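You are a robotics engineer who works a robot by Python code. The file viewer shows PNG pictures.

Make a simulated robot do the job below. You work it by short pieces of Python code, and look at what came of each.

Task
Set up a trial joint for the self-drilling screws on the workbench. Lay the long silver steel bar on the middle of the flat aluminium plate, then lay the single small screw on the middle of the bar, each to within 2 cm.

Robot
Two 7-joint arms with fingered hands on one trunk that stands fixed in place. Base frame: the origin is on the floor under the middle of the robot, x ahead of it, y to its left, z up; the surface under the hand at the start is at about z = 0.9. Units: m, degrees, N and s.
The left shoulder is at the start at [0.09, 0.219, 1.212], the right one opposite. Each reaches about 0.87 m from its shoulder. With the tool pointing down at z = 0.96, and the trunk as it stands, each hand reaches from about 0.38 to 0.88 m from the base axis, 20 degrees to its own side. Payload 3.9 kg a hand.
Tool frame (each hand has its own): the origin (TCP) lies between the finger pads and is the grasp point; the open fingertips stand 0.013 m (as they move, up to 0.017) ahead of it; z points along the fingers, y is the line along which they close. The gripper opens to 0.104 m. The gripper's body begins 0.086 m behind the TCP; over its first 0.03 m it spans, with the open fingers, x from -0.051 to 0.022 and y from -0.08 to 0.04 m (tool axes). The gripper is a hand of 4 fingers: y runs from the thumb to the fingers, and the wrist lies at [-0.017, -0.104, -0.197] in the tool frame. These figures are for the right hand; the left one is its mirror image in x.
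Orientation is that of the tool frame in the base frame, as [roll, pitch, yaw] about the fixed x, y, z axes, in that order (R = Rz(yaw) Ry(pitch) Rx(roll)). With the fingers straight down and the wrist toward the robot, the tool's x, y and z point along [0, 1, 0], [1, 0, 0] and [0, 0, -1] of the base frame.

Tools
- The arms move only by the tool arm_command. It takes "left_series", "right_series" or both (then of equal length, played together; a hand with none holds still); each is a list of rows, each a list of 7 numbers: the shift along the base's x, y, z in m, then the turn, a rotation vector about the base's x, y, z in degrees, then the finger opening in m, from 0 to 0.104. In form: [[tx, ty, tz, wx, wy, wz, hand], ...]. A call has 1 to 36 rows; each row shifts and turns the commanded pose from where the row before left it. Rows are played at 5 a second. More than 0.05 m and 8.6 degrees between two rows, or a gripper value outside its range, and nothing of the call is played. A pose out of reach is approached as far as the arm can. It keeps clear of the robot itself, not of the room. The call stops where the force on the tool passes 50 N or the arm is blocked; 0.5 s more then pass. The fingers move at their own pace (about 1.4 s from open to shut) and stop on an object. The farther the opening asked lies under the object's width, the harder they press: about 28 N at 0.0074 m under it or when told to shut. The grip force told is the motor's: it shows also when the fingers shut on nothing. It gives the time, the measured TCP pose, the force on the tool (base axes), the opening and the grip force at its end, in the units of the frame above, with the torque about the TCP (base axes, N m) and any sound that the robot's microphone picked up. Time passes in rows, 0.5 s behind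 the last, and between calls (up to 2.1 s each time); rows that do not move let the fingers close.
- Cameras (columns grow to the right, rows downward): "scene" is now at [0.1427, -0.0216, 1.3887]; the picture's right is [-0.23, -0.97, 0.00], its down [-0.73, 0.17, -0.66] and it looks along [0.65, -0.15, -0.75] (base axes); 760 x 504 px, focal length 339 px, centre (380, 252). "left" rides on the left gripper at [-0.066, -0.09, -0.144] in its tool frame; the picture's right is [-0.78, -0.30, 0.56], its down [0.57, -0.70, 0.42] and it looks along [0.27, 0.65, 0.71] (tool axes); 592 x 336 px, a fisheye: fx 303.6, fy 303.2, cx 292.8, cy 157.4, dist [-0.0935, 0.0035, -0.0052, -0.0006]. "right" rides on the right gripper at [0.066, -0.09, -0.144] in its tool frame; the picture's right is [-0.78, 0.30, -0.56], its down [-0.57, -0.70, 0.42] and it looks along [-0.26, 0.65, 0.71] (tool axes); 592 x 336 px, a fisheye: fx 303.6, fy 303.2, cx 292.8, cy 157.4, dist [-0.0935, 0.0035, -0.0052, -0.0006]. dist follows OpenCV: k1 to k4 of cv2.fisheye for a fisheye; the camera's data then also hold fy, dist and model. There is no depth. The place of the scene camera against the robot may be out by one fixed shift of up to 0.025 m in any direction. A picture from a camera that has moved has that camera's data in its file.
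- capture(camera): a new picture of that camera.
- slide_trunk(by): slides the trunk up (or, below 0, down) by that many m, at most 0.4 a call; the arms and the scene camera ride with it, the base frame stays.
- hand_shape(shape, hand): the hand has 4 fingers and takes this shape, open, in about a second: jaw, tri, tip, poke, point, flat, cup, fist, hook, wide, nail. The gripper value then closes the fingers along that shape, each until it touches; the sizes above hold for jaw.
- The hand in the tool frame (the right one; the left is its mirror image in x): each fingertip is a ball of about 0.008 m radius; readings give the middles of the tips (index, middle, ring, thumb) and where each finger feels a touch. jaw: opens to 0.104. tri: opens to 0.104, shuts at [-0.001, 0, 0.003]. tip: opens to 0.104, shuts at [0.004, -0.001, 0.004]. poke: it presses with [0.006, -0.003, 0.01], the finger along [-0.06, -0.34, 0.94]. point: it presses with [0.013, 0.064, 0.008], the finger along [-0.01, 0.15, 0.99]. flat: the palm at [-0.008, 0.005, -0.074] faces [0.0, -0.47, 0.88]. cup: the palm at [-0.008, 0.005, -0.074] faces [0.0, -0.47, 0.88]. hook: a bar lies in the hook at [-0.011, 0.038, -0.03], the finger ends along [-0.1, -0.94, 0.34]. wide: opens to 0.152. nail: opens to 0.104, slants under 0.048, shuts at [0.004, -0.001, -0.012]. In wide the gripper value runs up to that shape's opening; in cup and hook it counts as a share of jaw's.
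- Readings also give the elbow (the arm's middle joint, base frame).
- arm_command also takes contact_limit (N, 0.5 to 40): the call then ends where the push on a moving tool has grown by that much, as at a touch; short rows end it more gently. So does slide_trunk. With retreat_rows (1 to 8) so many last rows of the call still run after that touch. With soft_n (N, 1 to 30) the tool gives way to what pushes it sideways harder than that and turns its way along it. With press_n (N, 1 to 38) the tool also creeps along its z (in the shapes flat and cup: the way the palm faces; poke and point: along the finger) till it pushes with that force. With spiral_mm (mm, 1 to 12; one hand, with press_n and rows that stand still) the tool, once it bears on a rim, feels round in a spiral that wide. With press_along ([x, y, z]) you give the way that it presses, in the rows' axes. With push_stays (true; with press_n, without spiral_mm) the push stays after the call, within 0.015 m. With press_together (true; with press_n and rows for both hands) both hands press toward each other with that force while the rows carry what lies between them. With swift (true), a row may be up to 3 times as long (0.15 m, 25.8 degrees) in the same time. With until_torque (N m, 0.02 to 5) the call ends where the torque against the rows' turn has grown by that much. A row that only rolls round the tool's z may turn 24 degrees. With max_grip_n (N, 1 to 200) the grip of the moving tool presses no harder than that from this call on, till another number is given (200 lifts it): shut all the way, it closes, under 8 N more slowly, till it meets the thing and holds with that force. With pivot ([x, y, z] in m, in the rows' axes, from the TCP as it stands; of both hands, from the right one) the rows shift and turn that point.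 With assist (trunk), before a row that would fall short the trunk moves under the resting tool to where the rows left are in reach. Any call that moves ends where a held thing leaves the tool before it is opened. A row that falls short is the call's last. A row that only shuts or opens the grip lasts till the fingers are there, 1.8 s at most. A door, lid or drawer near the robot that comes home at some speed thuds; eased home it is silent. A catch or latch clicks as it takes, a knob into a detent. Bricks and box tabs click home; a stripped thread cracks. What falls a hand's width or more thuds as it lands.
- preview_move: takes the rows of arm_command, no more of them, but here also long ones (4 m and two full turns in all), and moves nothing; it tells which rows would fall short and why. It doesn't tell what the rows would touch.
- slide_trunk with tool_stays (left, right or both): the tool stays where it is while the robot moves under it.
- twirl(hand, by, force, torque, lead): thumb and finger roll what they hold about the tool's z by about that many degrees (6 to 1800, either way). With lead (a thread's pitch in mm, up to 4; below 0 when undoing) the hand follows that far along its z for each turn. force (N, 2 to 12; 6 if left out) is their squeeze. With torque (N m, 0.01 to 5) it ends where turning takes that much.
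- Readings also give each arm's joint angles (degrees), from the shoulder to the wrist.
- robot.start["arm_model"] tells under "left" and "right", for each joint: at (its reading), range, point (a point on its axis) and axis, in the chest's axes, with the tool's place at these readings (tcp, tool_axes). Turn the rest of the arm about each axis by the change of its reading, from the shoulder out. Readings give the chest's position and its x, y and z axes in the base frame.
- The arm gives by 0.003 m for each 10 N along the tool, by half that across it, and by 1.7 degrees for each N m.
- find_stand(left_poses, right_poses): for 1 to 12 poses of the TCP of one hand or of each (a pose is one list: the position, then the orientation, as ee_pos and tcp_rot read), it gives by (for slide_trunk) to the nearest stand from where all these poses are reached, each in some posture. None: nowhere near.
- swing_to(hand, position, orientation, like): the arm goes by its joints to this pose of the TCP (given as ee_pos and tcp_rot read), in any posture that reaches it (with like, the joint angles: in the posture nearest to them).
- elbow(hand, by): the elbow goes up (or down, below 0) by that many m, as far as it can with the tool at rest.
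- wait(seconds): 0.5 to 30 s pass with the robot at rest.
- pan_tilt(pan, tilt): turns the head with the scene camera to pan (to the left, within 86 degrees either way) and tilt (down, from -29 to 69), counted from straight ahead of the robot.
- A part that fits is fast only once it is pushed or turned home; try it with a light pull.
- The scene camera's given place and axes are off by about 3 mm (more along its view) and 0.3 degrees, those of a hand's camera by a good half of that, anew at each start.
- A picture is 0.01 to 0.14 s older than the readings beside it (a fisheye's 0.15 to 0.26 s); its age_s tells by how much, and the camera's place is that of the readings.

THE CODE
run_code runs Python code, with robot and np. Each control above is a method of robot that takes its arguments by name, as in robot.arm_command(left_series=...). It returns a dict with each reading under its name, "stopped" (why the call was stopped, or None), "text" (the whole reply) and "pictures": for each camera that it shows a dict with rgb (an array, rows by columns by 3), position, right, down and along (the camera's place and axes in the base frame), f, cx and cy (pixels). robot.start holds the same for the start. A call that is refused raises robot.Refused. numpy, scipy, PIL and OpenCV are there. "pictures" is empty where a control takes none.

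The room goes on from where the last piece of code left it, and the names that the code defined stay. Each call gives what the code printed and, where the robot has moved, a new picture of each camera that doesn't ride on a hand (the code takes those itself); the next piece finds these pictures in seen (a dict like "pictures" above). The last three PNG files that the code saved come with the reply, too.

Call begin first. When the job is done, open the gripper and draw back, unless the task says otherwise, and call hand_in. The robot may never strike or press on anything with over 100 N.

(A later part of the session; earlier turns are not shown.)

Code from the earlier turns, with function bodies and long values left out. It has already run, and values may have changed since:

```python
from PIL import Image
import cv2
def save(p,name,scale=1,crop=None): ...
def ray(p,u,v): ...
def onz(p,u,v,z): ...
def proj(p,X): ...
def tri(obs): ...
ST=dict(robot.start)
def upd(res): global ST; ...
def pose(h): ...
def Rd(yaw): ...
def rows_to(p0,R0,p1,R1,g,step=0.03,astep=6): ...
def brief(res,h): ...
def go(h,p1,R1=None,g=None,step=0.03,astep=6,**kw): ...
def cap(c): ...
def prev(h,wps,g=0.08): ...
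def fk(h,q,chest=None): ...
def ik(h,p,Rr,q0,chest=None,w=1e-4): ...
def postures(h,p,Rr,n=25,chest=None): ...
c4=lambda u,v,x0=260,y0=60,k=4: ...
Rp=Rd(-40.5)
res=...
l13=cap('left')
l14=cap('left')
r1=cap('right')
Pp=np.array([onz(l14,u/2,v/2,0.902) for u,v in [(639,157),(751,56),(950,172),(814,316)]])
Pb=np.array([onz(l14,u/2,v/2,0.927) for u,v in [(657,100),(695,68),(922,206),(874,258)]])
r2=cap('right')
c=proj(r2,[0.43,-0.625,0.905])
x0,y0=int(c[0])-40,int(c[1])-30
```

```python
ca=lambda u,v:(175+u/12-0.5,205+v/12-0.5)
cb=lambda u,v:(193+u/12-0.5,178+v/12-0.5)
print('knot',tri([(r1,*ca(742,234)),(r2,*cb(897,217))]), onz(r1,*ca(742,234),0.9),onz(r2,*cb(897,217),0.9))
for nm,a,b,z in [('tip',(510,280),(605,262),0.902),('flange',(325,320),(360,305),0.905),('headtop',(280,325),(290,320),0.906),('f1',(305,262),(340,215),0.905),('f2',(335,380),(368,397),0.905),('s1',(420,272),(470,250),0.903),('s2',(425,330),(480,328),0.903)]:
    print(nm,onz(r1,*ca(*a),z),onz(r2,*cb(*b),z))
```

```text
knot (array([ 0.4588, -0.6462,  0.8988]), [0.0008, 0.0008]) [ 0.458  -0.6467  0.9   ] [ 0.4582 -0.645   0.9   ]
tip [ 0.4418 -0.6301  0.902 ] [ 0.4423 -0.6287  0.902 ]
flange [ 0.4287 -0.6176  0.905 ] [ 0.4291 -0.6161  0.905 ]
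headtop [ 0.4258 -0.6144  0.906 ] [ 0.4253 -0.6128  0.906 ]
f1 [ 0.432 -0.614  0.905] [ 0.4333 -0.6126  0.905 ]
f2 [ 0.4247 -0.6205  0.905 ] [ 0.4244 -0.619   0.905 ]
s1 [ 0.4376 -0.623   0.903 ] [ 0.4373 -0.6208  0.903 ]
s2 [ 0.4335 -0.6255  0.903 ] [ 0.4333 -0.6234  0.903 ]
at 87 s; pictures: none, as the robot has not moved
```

```python
prev('right',[([0.433,-0.62,0.97],Rd(136)),([0.433,-0.62,0.9],Rd(136)),([0.433,-0.62,1.0],Rd(136)),([0.552,-0.18,1.0],Rd(136)),([0.552,-0.18,0.925],Rd(136))])
go('right',[0.43,-0.63,0.98],Rd(136),0.104,step=0.015)
res=upd(robot.hand_shape(shape='nail',hand='right')); brief(res,'right'); print(res['right_fingertips'])
for g in (0.048,0.03,0.021,0.01,0.0,0.021):
    res=upd(robot.arm_command(right_series=[[0,0,0,0,0,0,g]]*2,max_grip_n=5)); print(g,res['right_opening'],res['right_fingertips'],res['right_ee_pos'])
    if g==0.0: rshut=cap('right')
robot.wait(seconds=0.5)
r3=cap('right'); save(r3,'a.png',2); save(rshut,'b.png',2)
```

```text
11 every row is in reach
right fingertips at the last pose, as now bent (base frame): [[0.584, -0.129, 0.922], [0.601, -0.144, 0.921], [0.618, -0.161, 0.925], [0.51, -0.223, 0.924]]
stopped None | pos [0.4294, -0.6295, 0.98] rot [179.7, 0.3, 135.8] F [-0.5, 0.9, 0.0] T [-0.02, -0.03, -0.01] open 0.1034 grip 0.1 elbow [0.1045, -0.4948, 1.0992] J [2.9, 65.8, 30.7, 74.4, 91.0, -98.0, -64.2]
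stopped None | pos [0.429, -0.63, 0.9805] rot [179.7, 0.3, 135.8] F [-1.0, -0.6, -0.7] T [0.01, -0.01, 0.0] open 0.0981 grip 0.1 elbow [0.1045, -0.4948, 1.0992] J [3.0, 65.8, 30.6, 74.2, 91.0, -98.0, -64.2]
[[0.012, 0.0584, 0.0038], [-0.0112, -0.0037, -0.0403], [-0.0301, -0.0078, -0.0506], [-0.0005, -0.0604, 0.0009]]
0.048 0.0485 [[0.0097, 0.0299, -0.0118], [-0.0109, -0.0038, -0.0466], [-0.0298, -0.0075, -0.0555], [0.0004, -0.0315, -0.0096]] [0.4291, -0.6299, 0.9804]
0.03 0.0306 [[0.0093, 0.0208, -0.0119], [-0.0106, -0.0028, -0.046], [-0.0297, -0.0066, -0.0542], [0.0008, -0.0239, -0.0134]] [0.4291, -0.6299, 0.9804]
0.021 0.0205 [[0.0095, 0.0163, -0.0116], [-0.0112, -0.0042, -0.0458], [-0.0297, -0.0066, -0.0542], [0.0012, -0.0189, -0.0128]] [0.4291, -0.6299, 0.9804]
0.01 0.0113 [[0.0082, 0.0127, -0.012], [-0.0112, -0.0042, -0.0458], [-0.0297, -0.0066, -0.0542], [0.0012, -0.014, -0.0134]] [0.4291, -0.6299, 0.9804]
0.0 0.0004 [[0.0064, 0.0031, -0.0118], [-0.0112, -0.0027, -0.0487], [-0.0297, -0.0067, -0.0566], [0.001, -0.008, -0.0142]] [0.4291, -0.6299, 0.9804]
0.021 0.0218 [[0.0086, 0.0182, -0.0124], [-0.0111, -0.0041, -0.0453], [-0.0306, -0.0075, -0.0549], [0.0003, -0.0192, -0.0135]] [0.4291, -0.6299, 0.9804]
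at 99 s; pictures: scene, a.png, b.png
```

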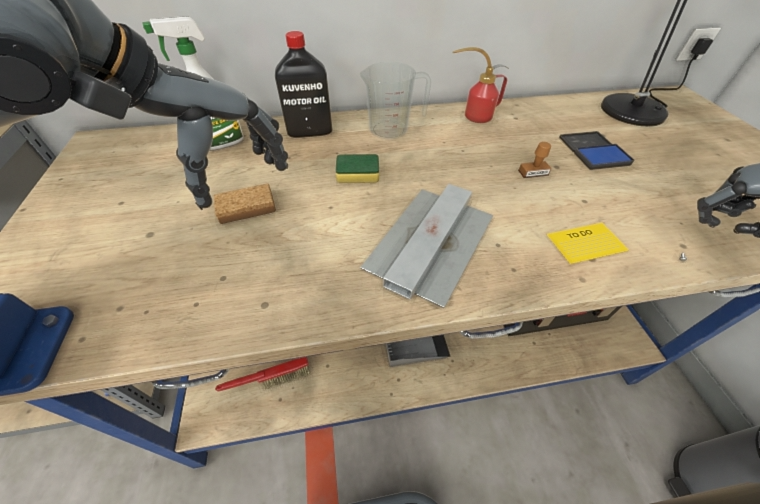

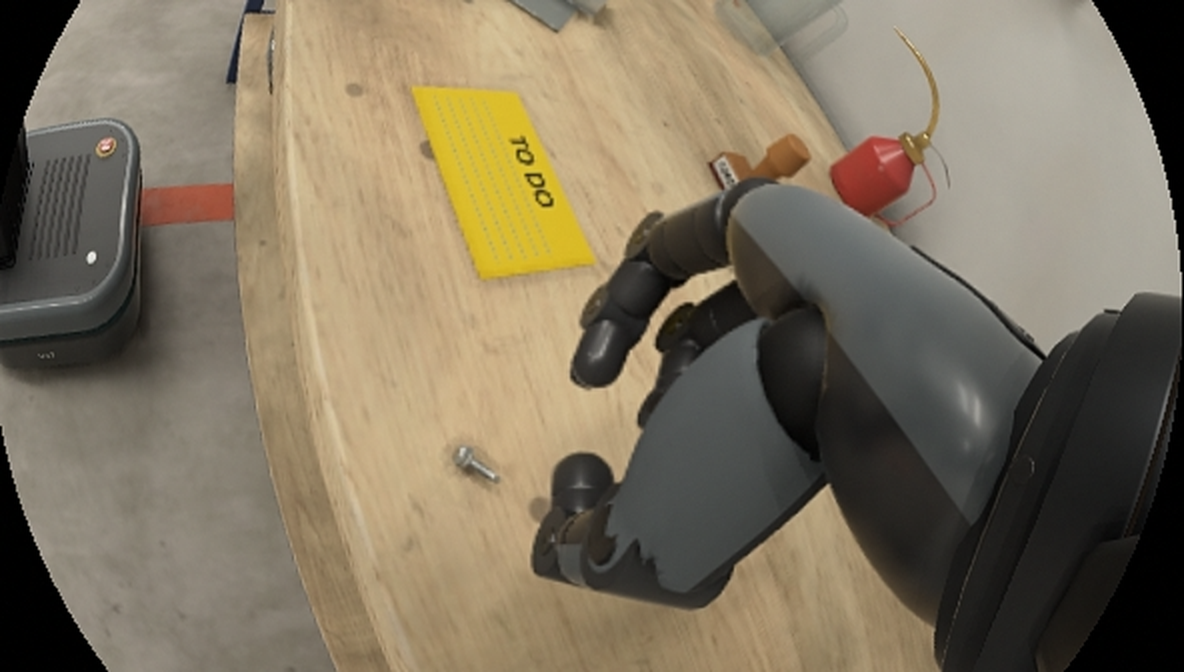

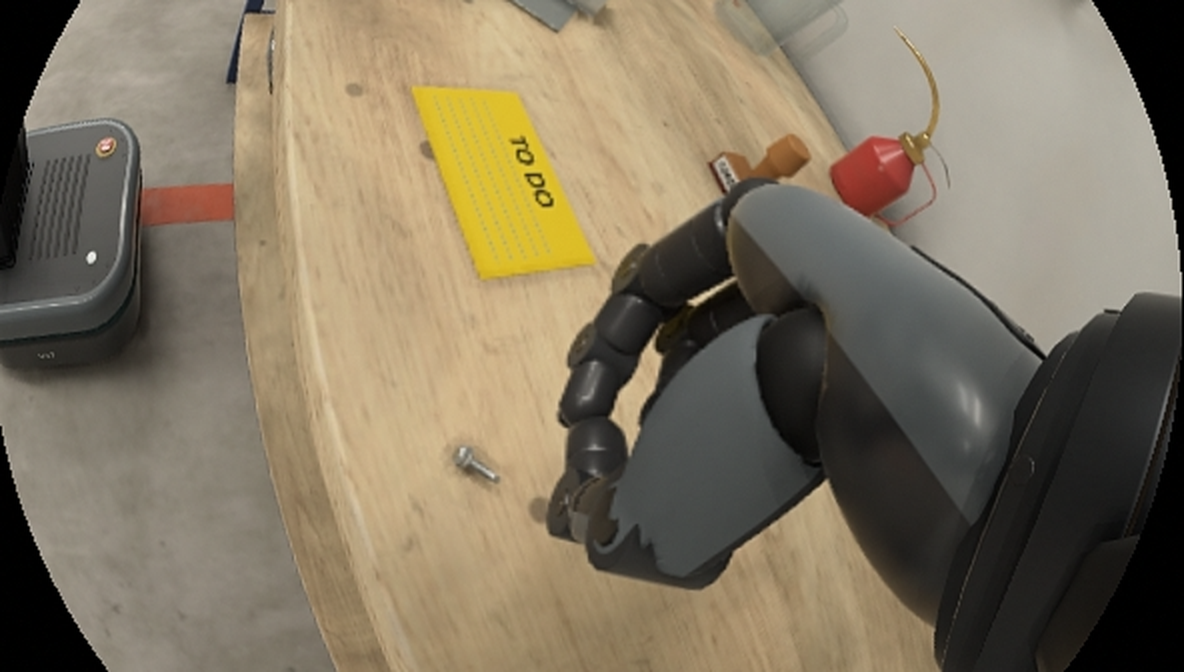

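```python
print([onz(r3,u/2-0.25,v/2-0.25,z) for u,v,z in [(455,453,0.906),(499,481,0.902)]])
def tips(h='right'):
    p,R_=pose(h); T=np.array(ST[h+'_fingertips']); return p+R_.apply(T[0]),p+R_.apply(T[3])
def zoom(pic,X,name,k=8,w=60,hh=45,marks=()):
    c=proj(pic,X); x0,y0=int(c[0])-w,int(c[1])-hh
    im=np.array(Image.fromarray(pic['rgb']).crop((x0,y0,x0+2*w,y0+2*hh)).resize((2*w*k,2*hh*k),Image.LANCZOS))
    for M,col in marks:
        q=(proj(pic,M)+0.5-[x0,y0])*k; cv2.circle(im,(int(q[0]),int(q[1])),4,col,-1)
    Image.fromarray(im).save(name); print(name,'origin',x0,y0,'k',k)
    return lambda u,v:(x0+u/k-0.5,y0+v/k-0.5)
sm=np.array([0.4337,-0.621,0.9035])
Rs=Rd(126)
off=np.array([0.0045,-0.001,0])
tgt=sm-Rs.apply(off); print(tgt)
go('right',[tgt[0],tgt[1],0.935],Rs,0.021,step=0.01)
go('right',[tgt[0],tgt[1],0.915],Rs,0.021,step=0.005,contact_limit=2)
robot.wait(seconds=0.5)
r4=cap('right'); a,b=tips(); print(a,b,(a+b)/2)
f4=zoom(r4,sm,'a.png',marks=[(sm,(255,0,0)),(a,(0,255,0)),(b,(0,255,0)),([*a[:2],0.9],(0,0,255)),([*b[:2],0.9],(0,0,255))])
robot.pan_tilt(pan=-55,tilt=40); s5=cap('scene'); zoom(s5,sm+[0.008,-0.012,0.02],'b.png')
```

```text
[array([ 0.425 , -0.6149,  0.906 ]), array([ 0.4427, -0.63  ,  0.902 ])]
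[ 0.4372 -0.6241  0.9035]
stopped None | pos [0.4378, -0.6243, 0.9344] rot [-179.9, -0.4, 126.0] F [-0.3, 0.1, 0.0] T [0.0, 0.0, -0.01] open 0.0218 grip 0.1 elbow [0.0927, -0.4827, 1.0725] J [-0.9, 60.6, 29.9, 78.5, 85.7, -89.4, -56.8]
stopped None | pos [0.4359, -0.6232, 0.9167] rot [-179.9, 0.4, 126.1] F [0.7, -0.2, -0.1] T [-0.01, 0.01, -0.01] open 0.0218 grip 0.0 elbow [0.0873, -0.4797, 1.0633] J [-1.8, 59.0, 29.4, 78.8, 84.6, -87.5, -58.3]
[ 0.4455 -0.6054  0.929 ] [ 0.4202 -0.6342  0.9302] [ 0.4328 -0.6198  0.9296]
a.png origin 213 175 k 8
b.png origin 338 189 k 8
at 104 s; pictures: scene, a.png, b.png
```

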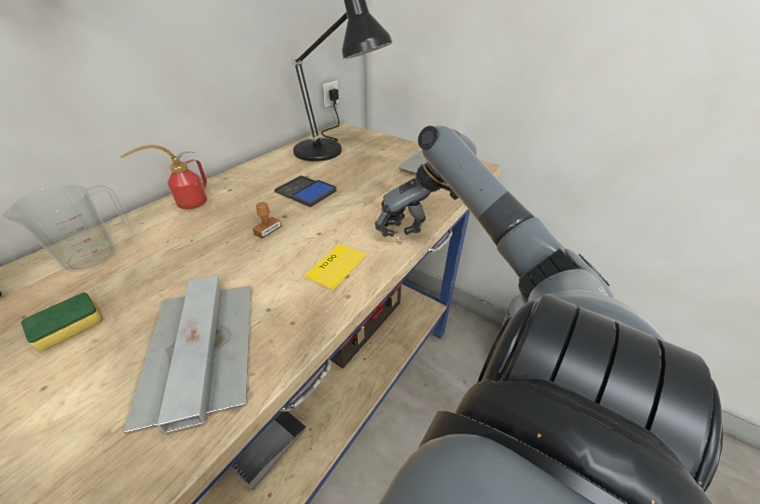

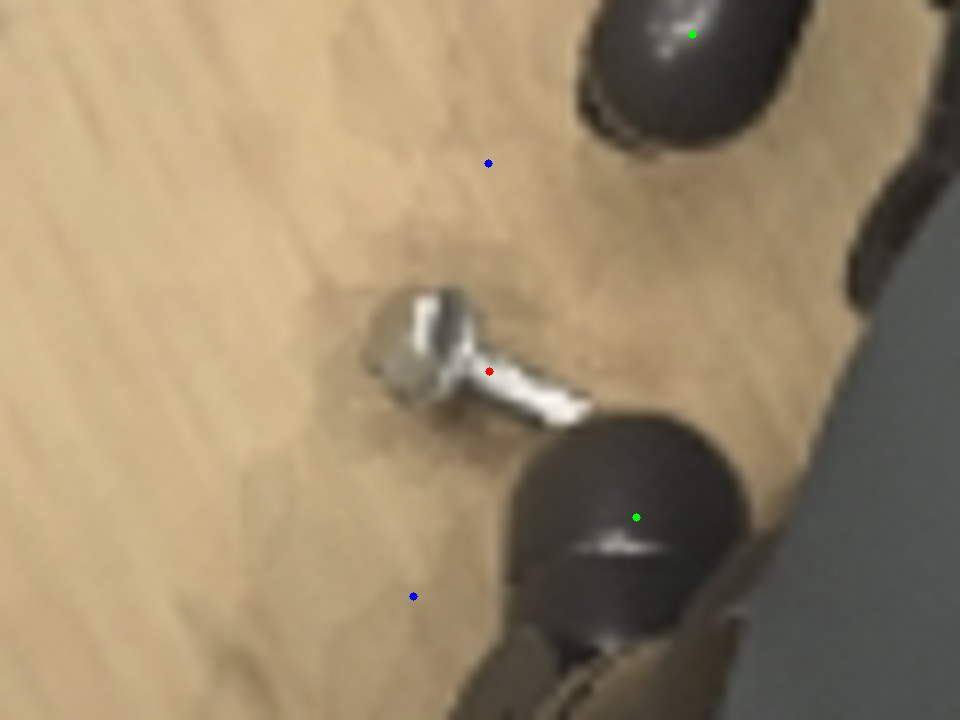

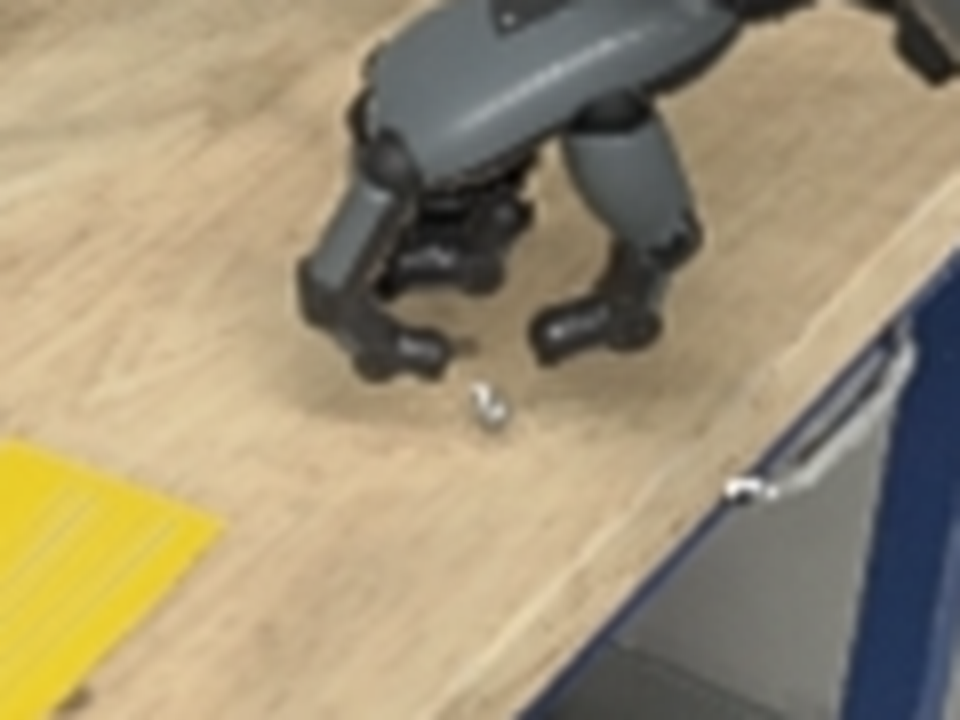

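```python
sm=np.array([0.4345,-0.622,0.9035]); tgt=sm-Rs.apply(off)
go('right',[tgt[0],tgt[1],0.904],Rs,0.021,step=0.003,contact_limit=2)
a,b=tips(); print(a,b,(a+b)/2)
res=upd(robot.arm_command(right_series=[[0,0,0,0,0,0,0.021]]*8,press_n=3)); brief(res,'right')
a,b=tips(); print(a,b,(a+b)/2,res['right_fingertips'])
r5=cap('right'); f5=zoom(r5,sm,'a.png',marks=[(sm,(255,0,0)),(a,(0,255,0)),(b,(0,255,0))])
s5=cap('scene'); zoom(s5,sm+[0.008,-0.012,0.02],'b.png')
```

```text
stopped None | pos [0.4387, -0.6255, 0.9026] rot [-179.9, -0.1, 126.2] F [0.6, -0.4, 0.7] T [0.0, 0.02, 0.02] open 0.0218 grip 0.0 elbow [0.0958, -0.4762, 1.0641] J [-0.6, 58.5, 27.9, 76.5, 84.2, -86.9, -59.7]
[ 0.4483 -0.6078  0.915 ] [ 0.4231 -0.6366  0.9161] [ 0.4357 -0.6222  0.9156]
stopped None | pos [0.4385, -0.6251, 0.8959] rot [-179.9, -0.1, 126.2] F [-1.0, -0.1, 3.5] T [0.02, 0.07, 0.0] open 0.0217 grip 0.1 elbow [0.0933, -0.4753, 1.061] J [-0.4, 58.1, 27.4, 75.8, 83.9, -86.3, -60.4]
    right_touch: [-, -, -, [0.0061, -0.0141, -0.0038]]
[ 0.4481 -0.6074  0.9083] [ 0.4221 -0.6365  0.9089] [ 0.4351 -0.622   0.9086] [[0.0086, 0.0182, -0.0124], [-0.0111, -0.0041, -0.0453], [-0.0306, -0.0075, -0.0549], [0.0005, -0.02, -0.013]]
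a.png origin 232 167 k 8
b.png origin 338 189 k 8
at 107 s; pictures: scene, a.png, b.png
```

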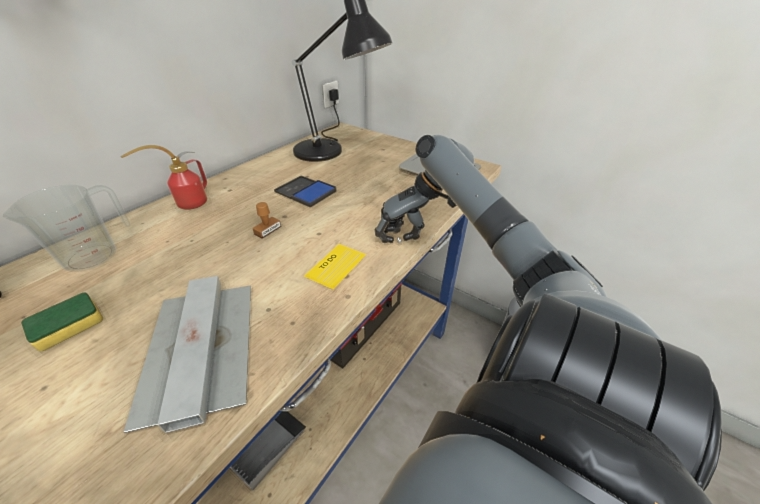

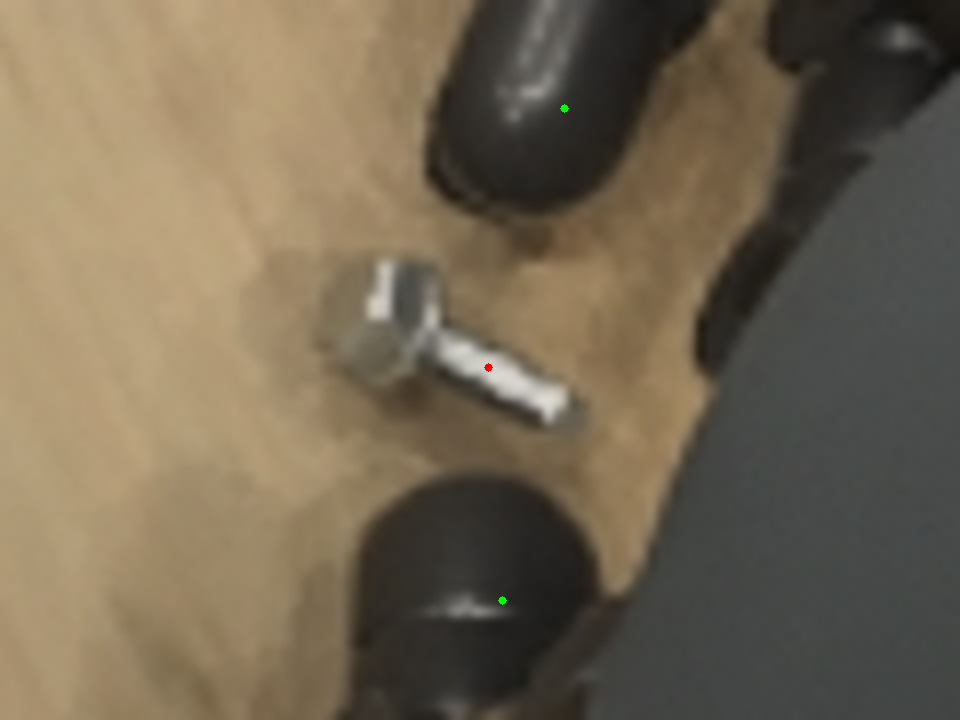

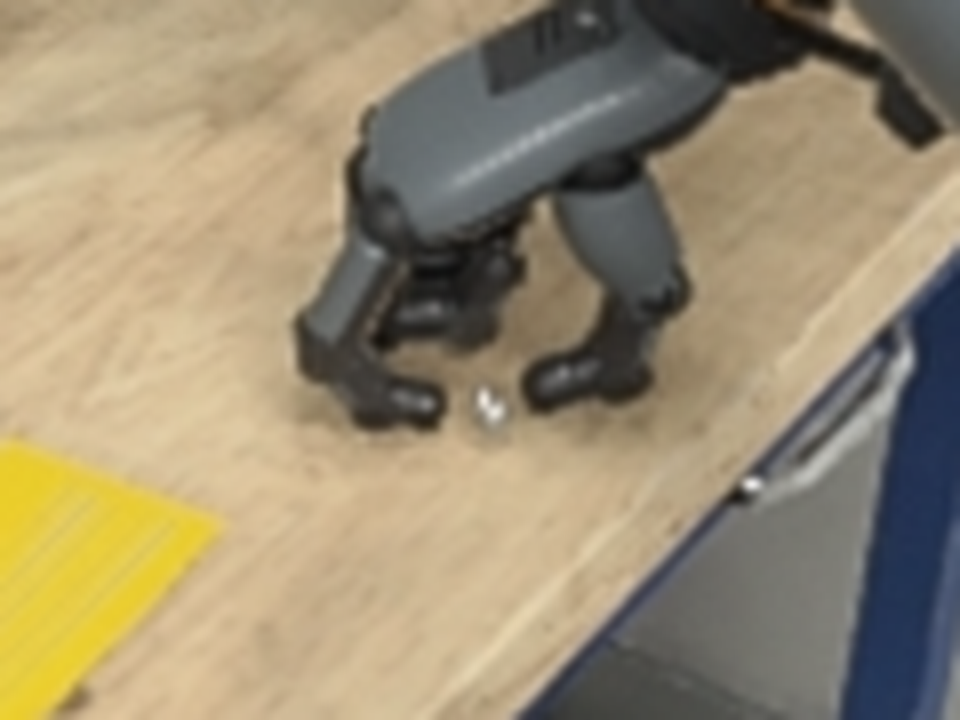

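```python
res=upd(robot.arm_command(right_series=[[0,0,0,0,0,0,0.0]]*5,press_n=3,max_grip_n=5)); brief(res,'right')
a,b=tips(); print(a,b,(a+b)/2,res['right_fingertips'])
r6=cap('right'); f6=zoom(r6,sm,'a.png',marks=[(a,(0,255,0)),(b,(0,255,0))])
```

```text
stopped None | pos [0.4393, -0.6249, 0.8955] rot [180.0, -0.1, 126.2] F [0.6, -0.5, 2.2] T [0.01, 0.04, 0.0] open 0.0 grip 4.9 elbow [0.0933, -0.4753, 1.061] J [-0.4, 58.1, 27.4, 75.8, 83.9, -86.3, -60.4]
    right_touch: [[0.0076, 0.0019, -0.0063], -, -, [0.0035, -0.0038, -0.008]]
[ 0.4387 -0.6157  0.907 ] [ 0.4312 -0.6311  0.9084] [ 0.4349 -0.6234  0.9077] [[0.0078, 0.0049, -0.0115], [-0.0111, -0.0041, -0.0453], [-0.0306, -0.0075, -0.0549], [-0.0002, -0.0102, -0.0129]]
a.png origin 232 168 k 8
at 109 s; pictures: scene, a.png
```

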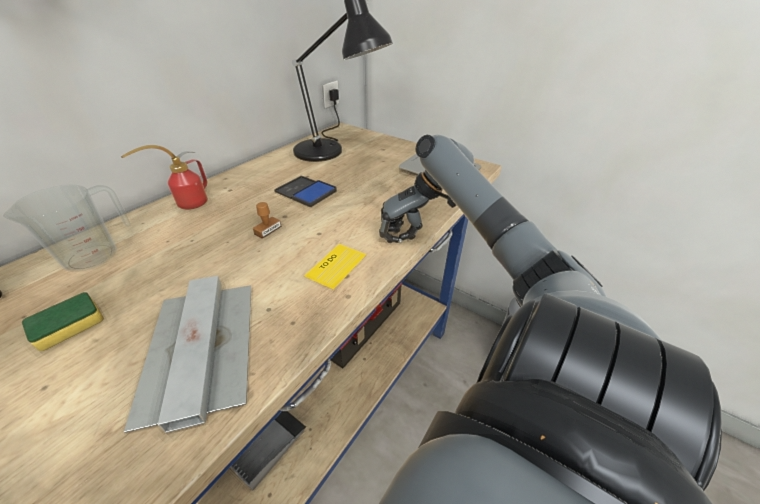

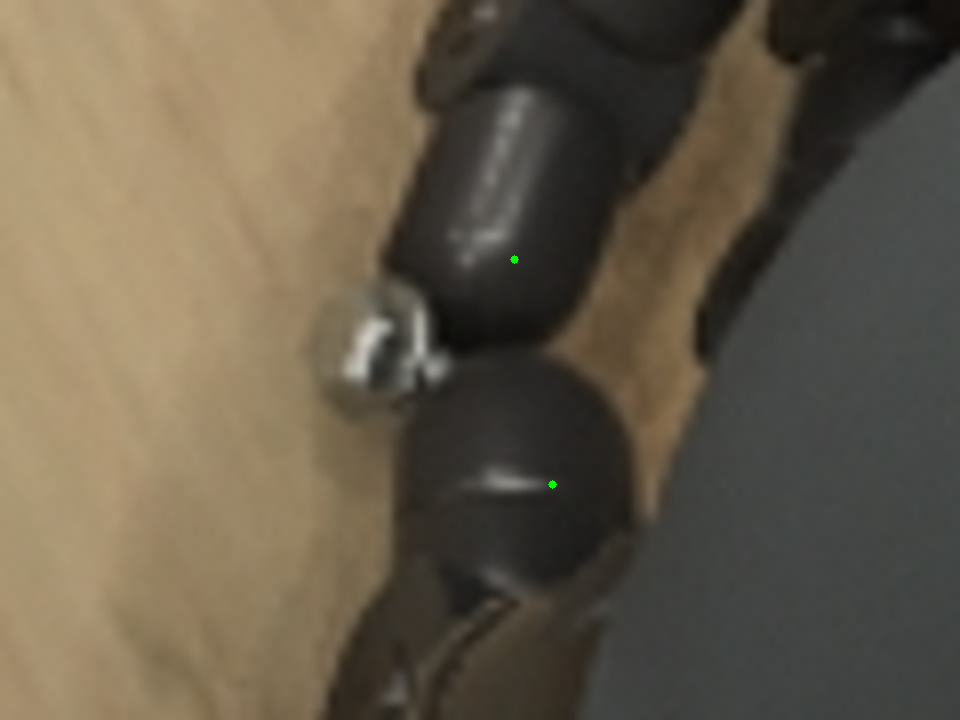

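```python
res=upd(robot.arm_command(right_series=[[0,0,0.008,0,0,0,0.0]]*2+[[0,0,0,0,0,0,0.0]]*2)); brief(res,'right')
a,b=tips(); print(a,b,(a+b)/2,res['right_fingertips'])
r7=cap('right'); f7=zoom(r7,(a+b)/2,'a.png',marks=[(a,(0,255,0)),(b,(0,255,0)),(sm,(255,0,0))])
s5=cap('scene'); zoom(s5,sm+[0.008,-0.012,0.02],'b.png')
```

```text
stopped None | pos [0.4393, -0.6251, 0.9087] rot [-179.9, -0.1, 126.2] F [0.4, -0.2, -0.8] T [0.02, -0.01, 0.0] open 0.0 grip 5.5 elbow [0.0928, -0.4771, 1.0685] J [-0.7, 58.9, 28.5, 76.8, 84.4, -87.5, -59.2]
    right_touch: [[0.0044, -0.0021, -0.0068], -, -, [0.0021, -0.0041, -0.0085]]
[ 0.4387 -0.6174  0.9199] [ 0.4307 -0.6298  0.9217] [ 0.4347 -0.6236  0.9208] [[0.0066, 0.004, -0.0112], [-0.0106, -0.0028, -0.0558], [-0.0299, -0.0064, -0.062], [0.0013, -0.0098, -0.013]]
a.png origin 234 165 k 8
b.png origin 338 189 k 8
at 110 s; pictures: scene, a.png, b.png
```

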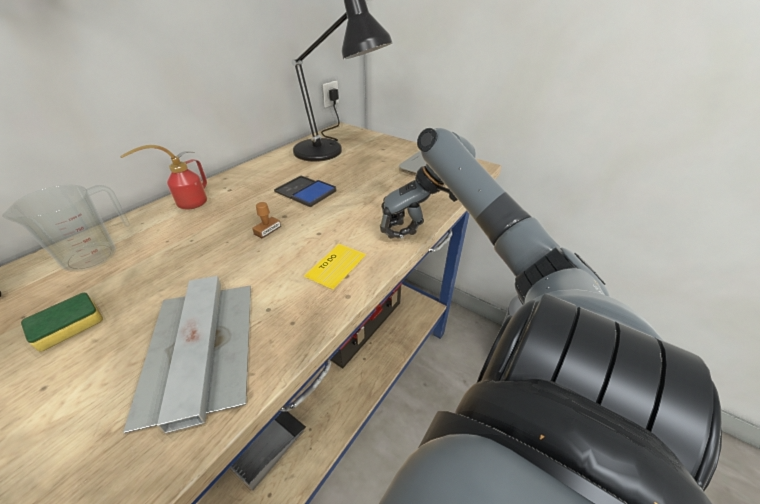

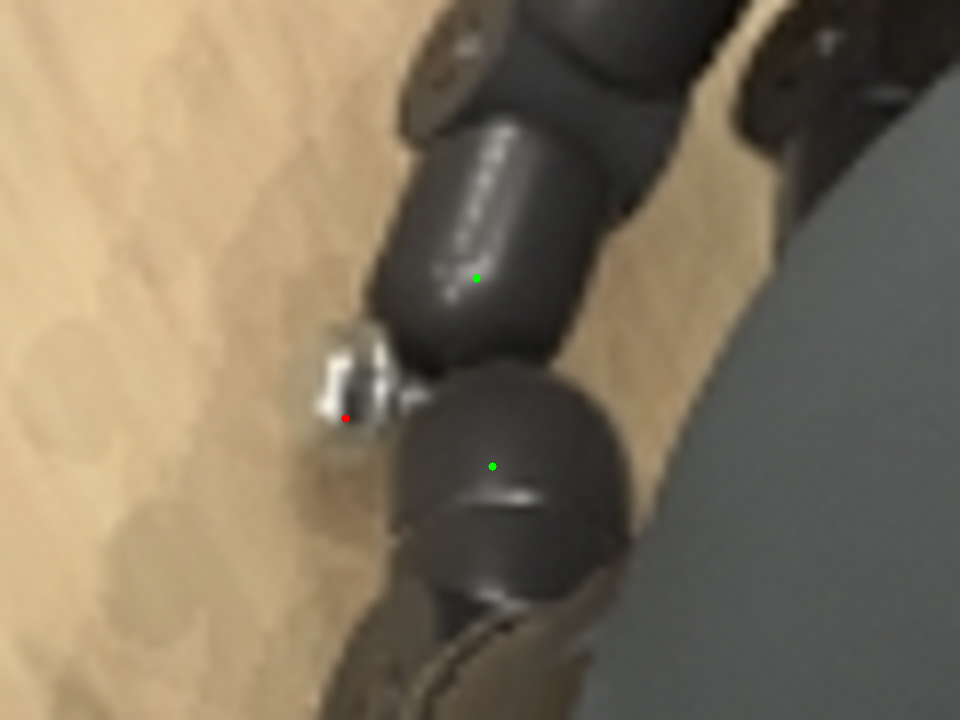

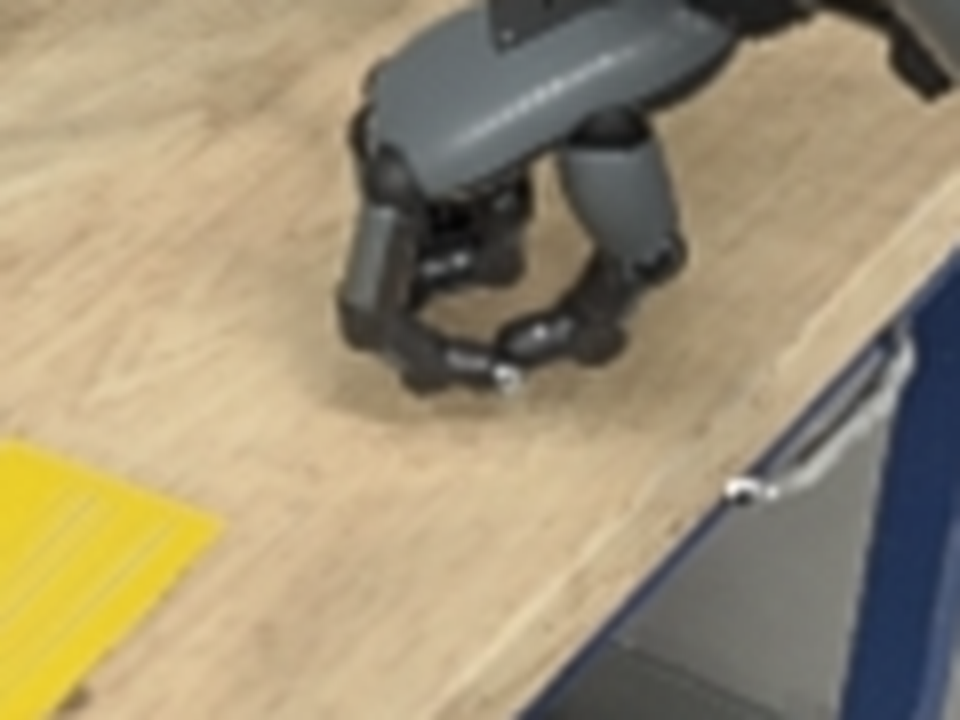

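```python
go('right',[0.45,-0.60,0.925],Rs,0.0,step=0.008)
res=go('right',[0.50,-0.36,0.945],Rs,0.0,step=0.01)
a,b=tips(); print(res['right_fingertips'])
r8=cap('right'); zoom(r8,(a+b)/2,'a.png'); save(r8,'b.png',2)
robot.pan_tilt(pan=-20,tilt=50)
```

```text
stopped None | pos [0.4486, -0.6001, 0.9252] rot [179.8, 0.0, 125.5] F [-0.5, 0.4, -0.2] T [0.03, -0.01, -0.02] open 0.0 grip 4.7 elbow [0.0892, -0.4764, 1.0609] J [-1.9, 58.0, 28.9, 83.6, 84.0, -87.2, -53.3]
    right_touch: [[0.0039, -0.0021, -0.0068], -, -, [0.0022, -0.004, -0.0074]]
stopped None | pos [0.5025, -0.3608, 0.946] rot [-179.9, 0.0, 126.1] F [0.7, -0.2, 0.3] T [0.0, 0.0, 0.0] open 0.0 grip 5.1 elbow [0.0961, -0.4504, 1.0209] J [-0.4, 50.6, 10.8, 119.3, 68.7, -80.2, -17.1]
    right_touch: [[0.0032, -0.0027, -0.0067], -, -, [0.0023, -0.0036, -0.008]]
[[0.0066, 0.004, -0.0112], [-0.0107, -0.0025, -0.0562], [-0.0293, -0.0052, -0.0628], [0.0013, -0.0098, -0.013]]
a.png origin 235 169 k 8
at 118 s; pictures: scene, a.png, b.png
```

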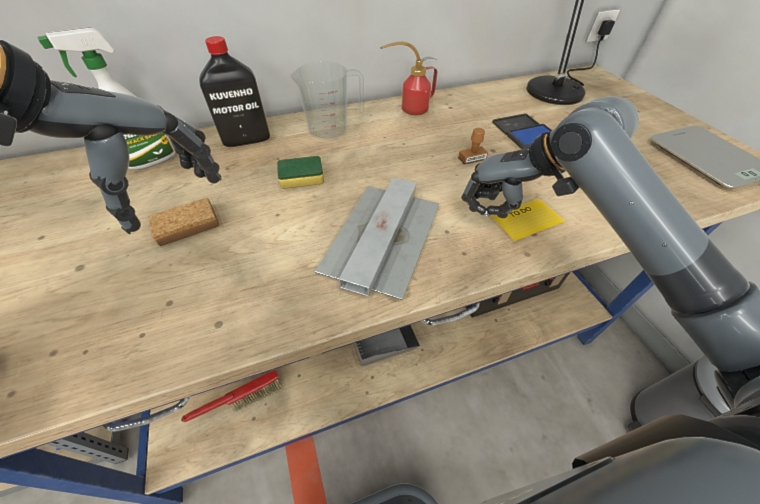

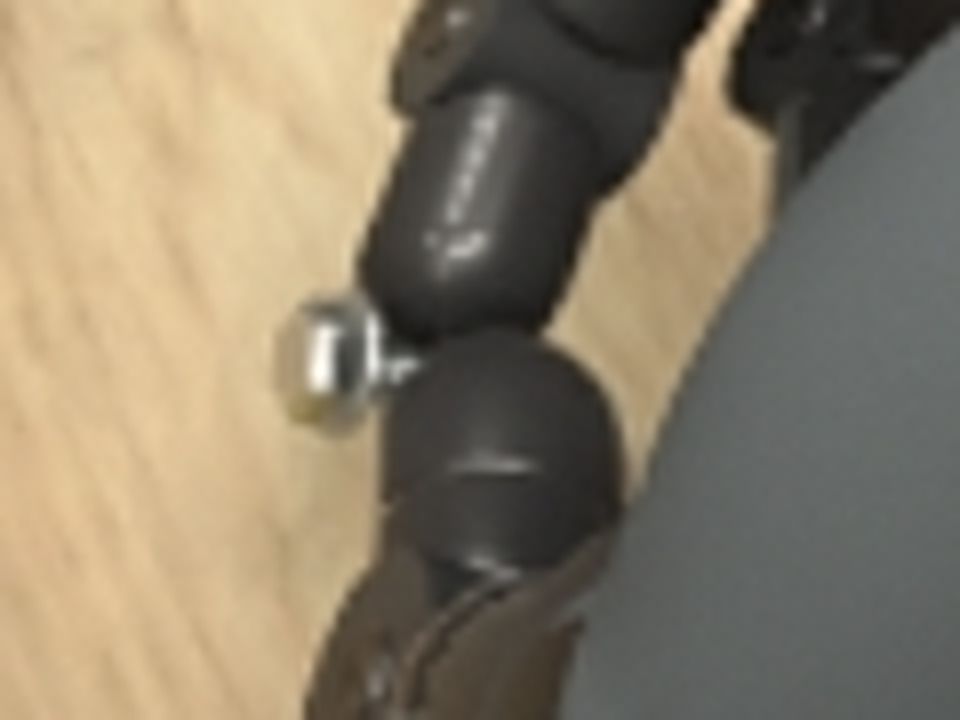

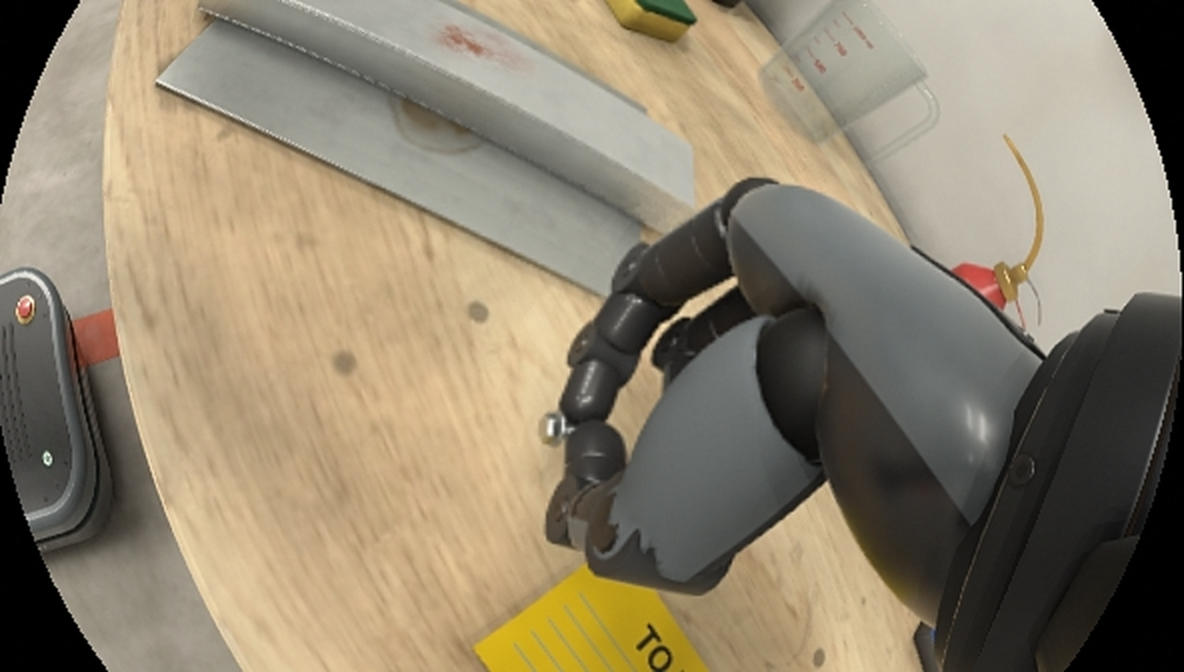

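```python
print([onz(r8,u/2,v/2,z) for u,v,z in [(156,82,0.902),(198,10,0.927),(694,207,0.927),(693,147,0.927)]])
bm=np.array([0.553,-0.180,0.927])
soff=np.array([0.004,-0.003,0])
tb=bm-Rs.apply(soff); print(tb)
prev('right',[([tb[0],tb[1],0.955],Rs),([tb[0],tb[1],0.92],Rs)],0.0)
go('right',[0.515,-0.30,0.955],Rs,0.0,step=0.01)
go('right',[tb[0],tb[1],0.955],Rs,0.0,step=0.01)
res=go('right',[tb[0],tb[1],0.938],Rs,0.0,step=0.004)
robot.wait(seconds=0.5)
r9=cap('right'); save(r9,'a.png',2)
l15=cap('left'); zoom(l15,bm,'b.png',marks=[(bm,(0,0,255))])
s9=cap('scene'); zoom(s9,bm+[0.008,-0.012,0],'c.png')
```

```text
[array([ 0.4061, -0.1582,  0.902 ]), array([ 0.4243, -0.1402,  0.927 ]), array([ 0.6493, -0.2838,  0.927 ]), array([ 0.6828, -0.2454,  0.927 ])]
[ 0.5578 -0.1815  0.927 ]
3 every row is in reach
right fingertips at the last pose, as now bent (base frame): [[0.556, -0.173, 0.932], [0.562, -0.191, 0.976], [0.571, -0.208, 0.983], [0.549, -0.187, 0.933]]
stopped None | pos [0.5136, -0.2996, 0.9555] rot [-179.9, 0.0, 126.1] F [-0.2, 0.2, 0.5] T [0.01, 0.01, 0.0] open 0.0 grip 4.9 elbow [0.121, -0.4409, 1.0207] J [4.8, 49.7, 2.7, 123.4, 63.1, -80.1, -7.8]
    right_touch: [[0.0029, -0.0021, -0.0059], -, -, [0.0021, -0.004, -0.0093]]
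stopped None | pos [0.5587, -0.1808, 0.9544] rot [-179.9, 0.0, 126.1] F [0.4, 0.6, -0.7] T [-0.01, -0.02, 0.01] open 0.0 grip 4.5 elbow [0.1946, -0.405, 1.0096] J [20.9, 42.8, -17.3, 119.8, 50.1, -80.0, 6.0]
    right_touch: [[0.0025, -0.0015, -0.0059], -, -, [0.0016, -0.0038, -0.0085]]
stopped None | pos [0.5581, -0.1827, 0.939] rot [-179.9, 0.0, 126.1] F [0.0, -0.5, 1.1] T [0.03, 0.03, -0.02] open 0.0 grip 4.8 elbow [0.1924, -0.4053, 1.0051] J [19.3, 42.5, -18.1, 119.0, 49.0, -78.0, 5.1]
    right_touch: [[0.0032, -0.002, -0.0055], -, -, [0.0032, -0.0037, -0.0088]]
b.png origin 326 25 k 8
c.png origin 323 180 k 8
at 125 s; pictures: scene, a.png, b.png, c.png
```

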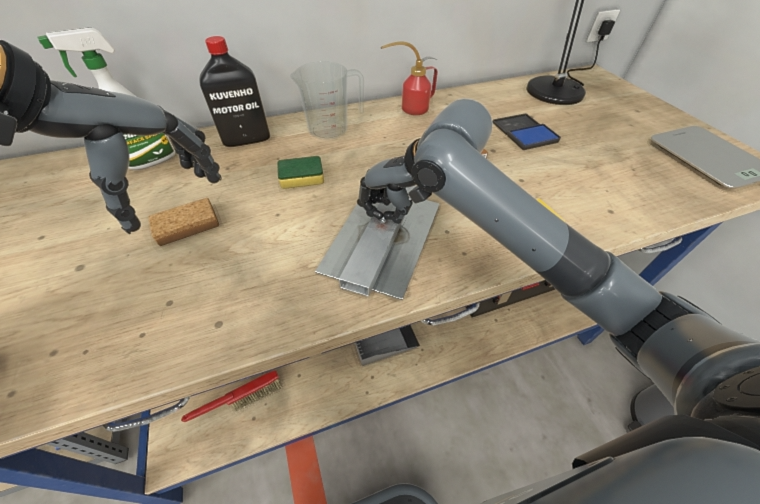

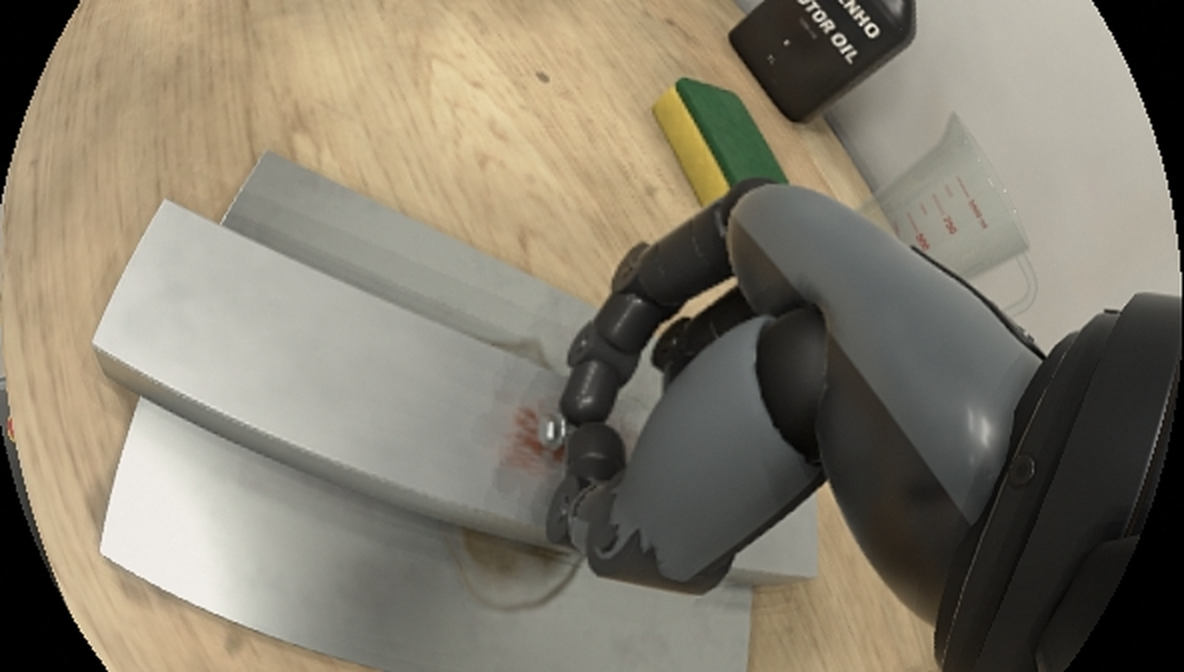

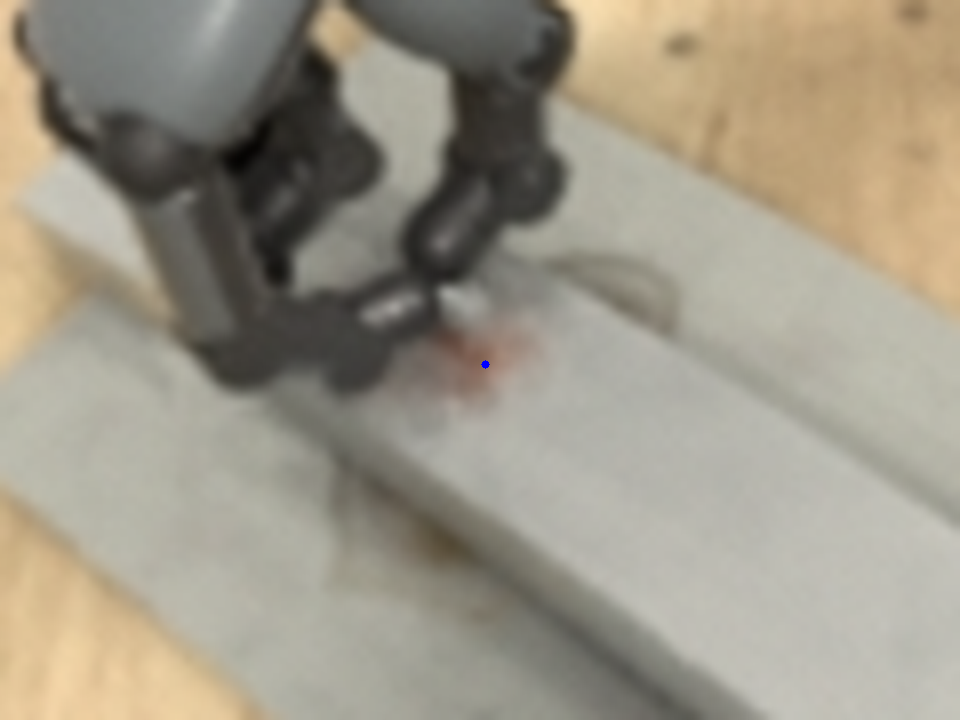

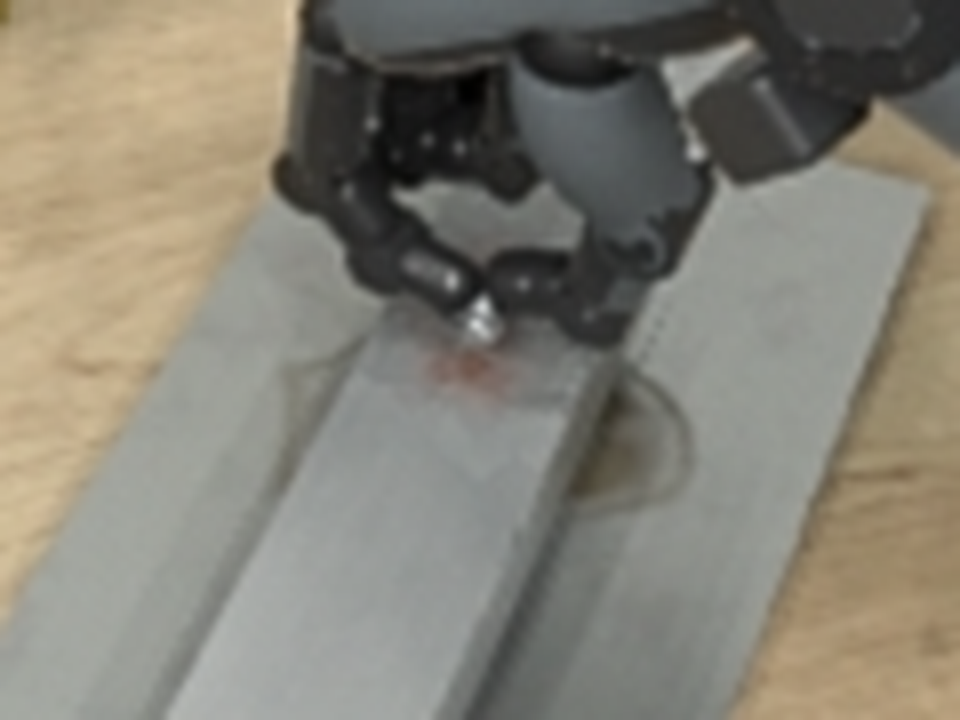

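```python
print([onz(r9,u/2,v/2,0.927) for u,v in [(165,199),(93,343),(817,576)]])
res=go('right',[tb[0],tb[1],0.929],Rs,0.0,step=0.0015,contact_limit=2)
if not res['stopped']:
    res=upd(robot.arm_command(right_series=[[0,0,-0.0006,0,0,0,0.0]]*14,contact_limit=1.5)); brief(res,'right')
res=upd(robot.wait(seconds=0.8)); brief(res,'right'); print(res['right_fingertips'])
r10=cap('right'); zoom(r10,bm,'a.png',marks=[(bm,(0,0,255))])
l15=cap('left'); zoom(l15,bm,'b.png')
s9=cap('scene'); zoom(s9,bm+[0.008,-0.012,0],'c.png')
```

```text
[array([ 0.461 , -0.0703,  0.927 ]), array([ 0.4285, -0.1106,  0.927 ]), array([ 0.6475, -0.2904,  0.927 ])]
stopped None | pos [0.558, -0.1794, 0.9301] rot [179.5, -0.3, 125.7] F [-0.3, -0.6, 0.0] T [0.01, 0.0, 0.01] open 0.0 grip 5.1 elbow [0.1872, -0.4026, 1.0017] J [18.3, 42.0, -18.6, 118.7, 47.8, -76.5, 5.3]
    right_touch: [[0.0036, -0.0017, -0.0051], -, -, [0.0025, -0.004, -0.009]]
stopped stopped in row 7 (right hand): the force on the tool changed by as much as was asked; the commanded pose now lies on the row's line, as far along as the tool got | pos [0.5568, -0.1804, 0.928] rot [179.6, -0.3, 125.7] F [0.2, -1.5, 2.3] T [-0.01, 0.04, 0.01] open 0.0 grip 4.8 elbow [0.1856, -0.4017, 1.0004] J [18.1, 41.9, -18.8, 118.6, 47.7, -76.2, 5.1]
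    right_touch: [[0.0028, -0.0014, -0.0059], -, -, [0.0027, -0.0033, -0.0075]]
stopped None | pos [0.5569, -0.1804, 0.928] rot [179.5, -0.3, 125.7] F [-0.5, -0.3, 2.1] T [0.0, -0.01, 0.0] open 0.0 grip 5.0 elbow [0.1856, -0.4017, 1.0004] J [18.1, 41.9, -18.8, 118.6, 47.7, -76.2, 5.1]
    right_touch: [[0.0032, -0.0014, -0.0055], -, -, [0.0028, -0.004, -0.0081]]
[[0.0066, 0.004, -0.0112], [-0.0107, -0.0025, -0.0562], [-0.0293, -0.0052, -0.0628], [0.0004, -0.0082, -0.0129]]
a.png origin 221 176 k 8
b.png origin 326 25 k 8
c.png origin 323 180 k 8
at 129 s; pictures: scene, a.png, b.png, c.png
```

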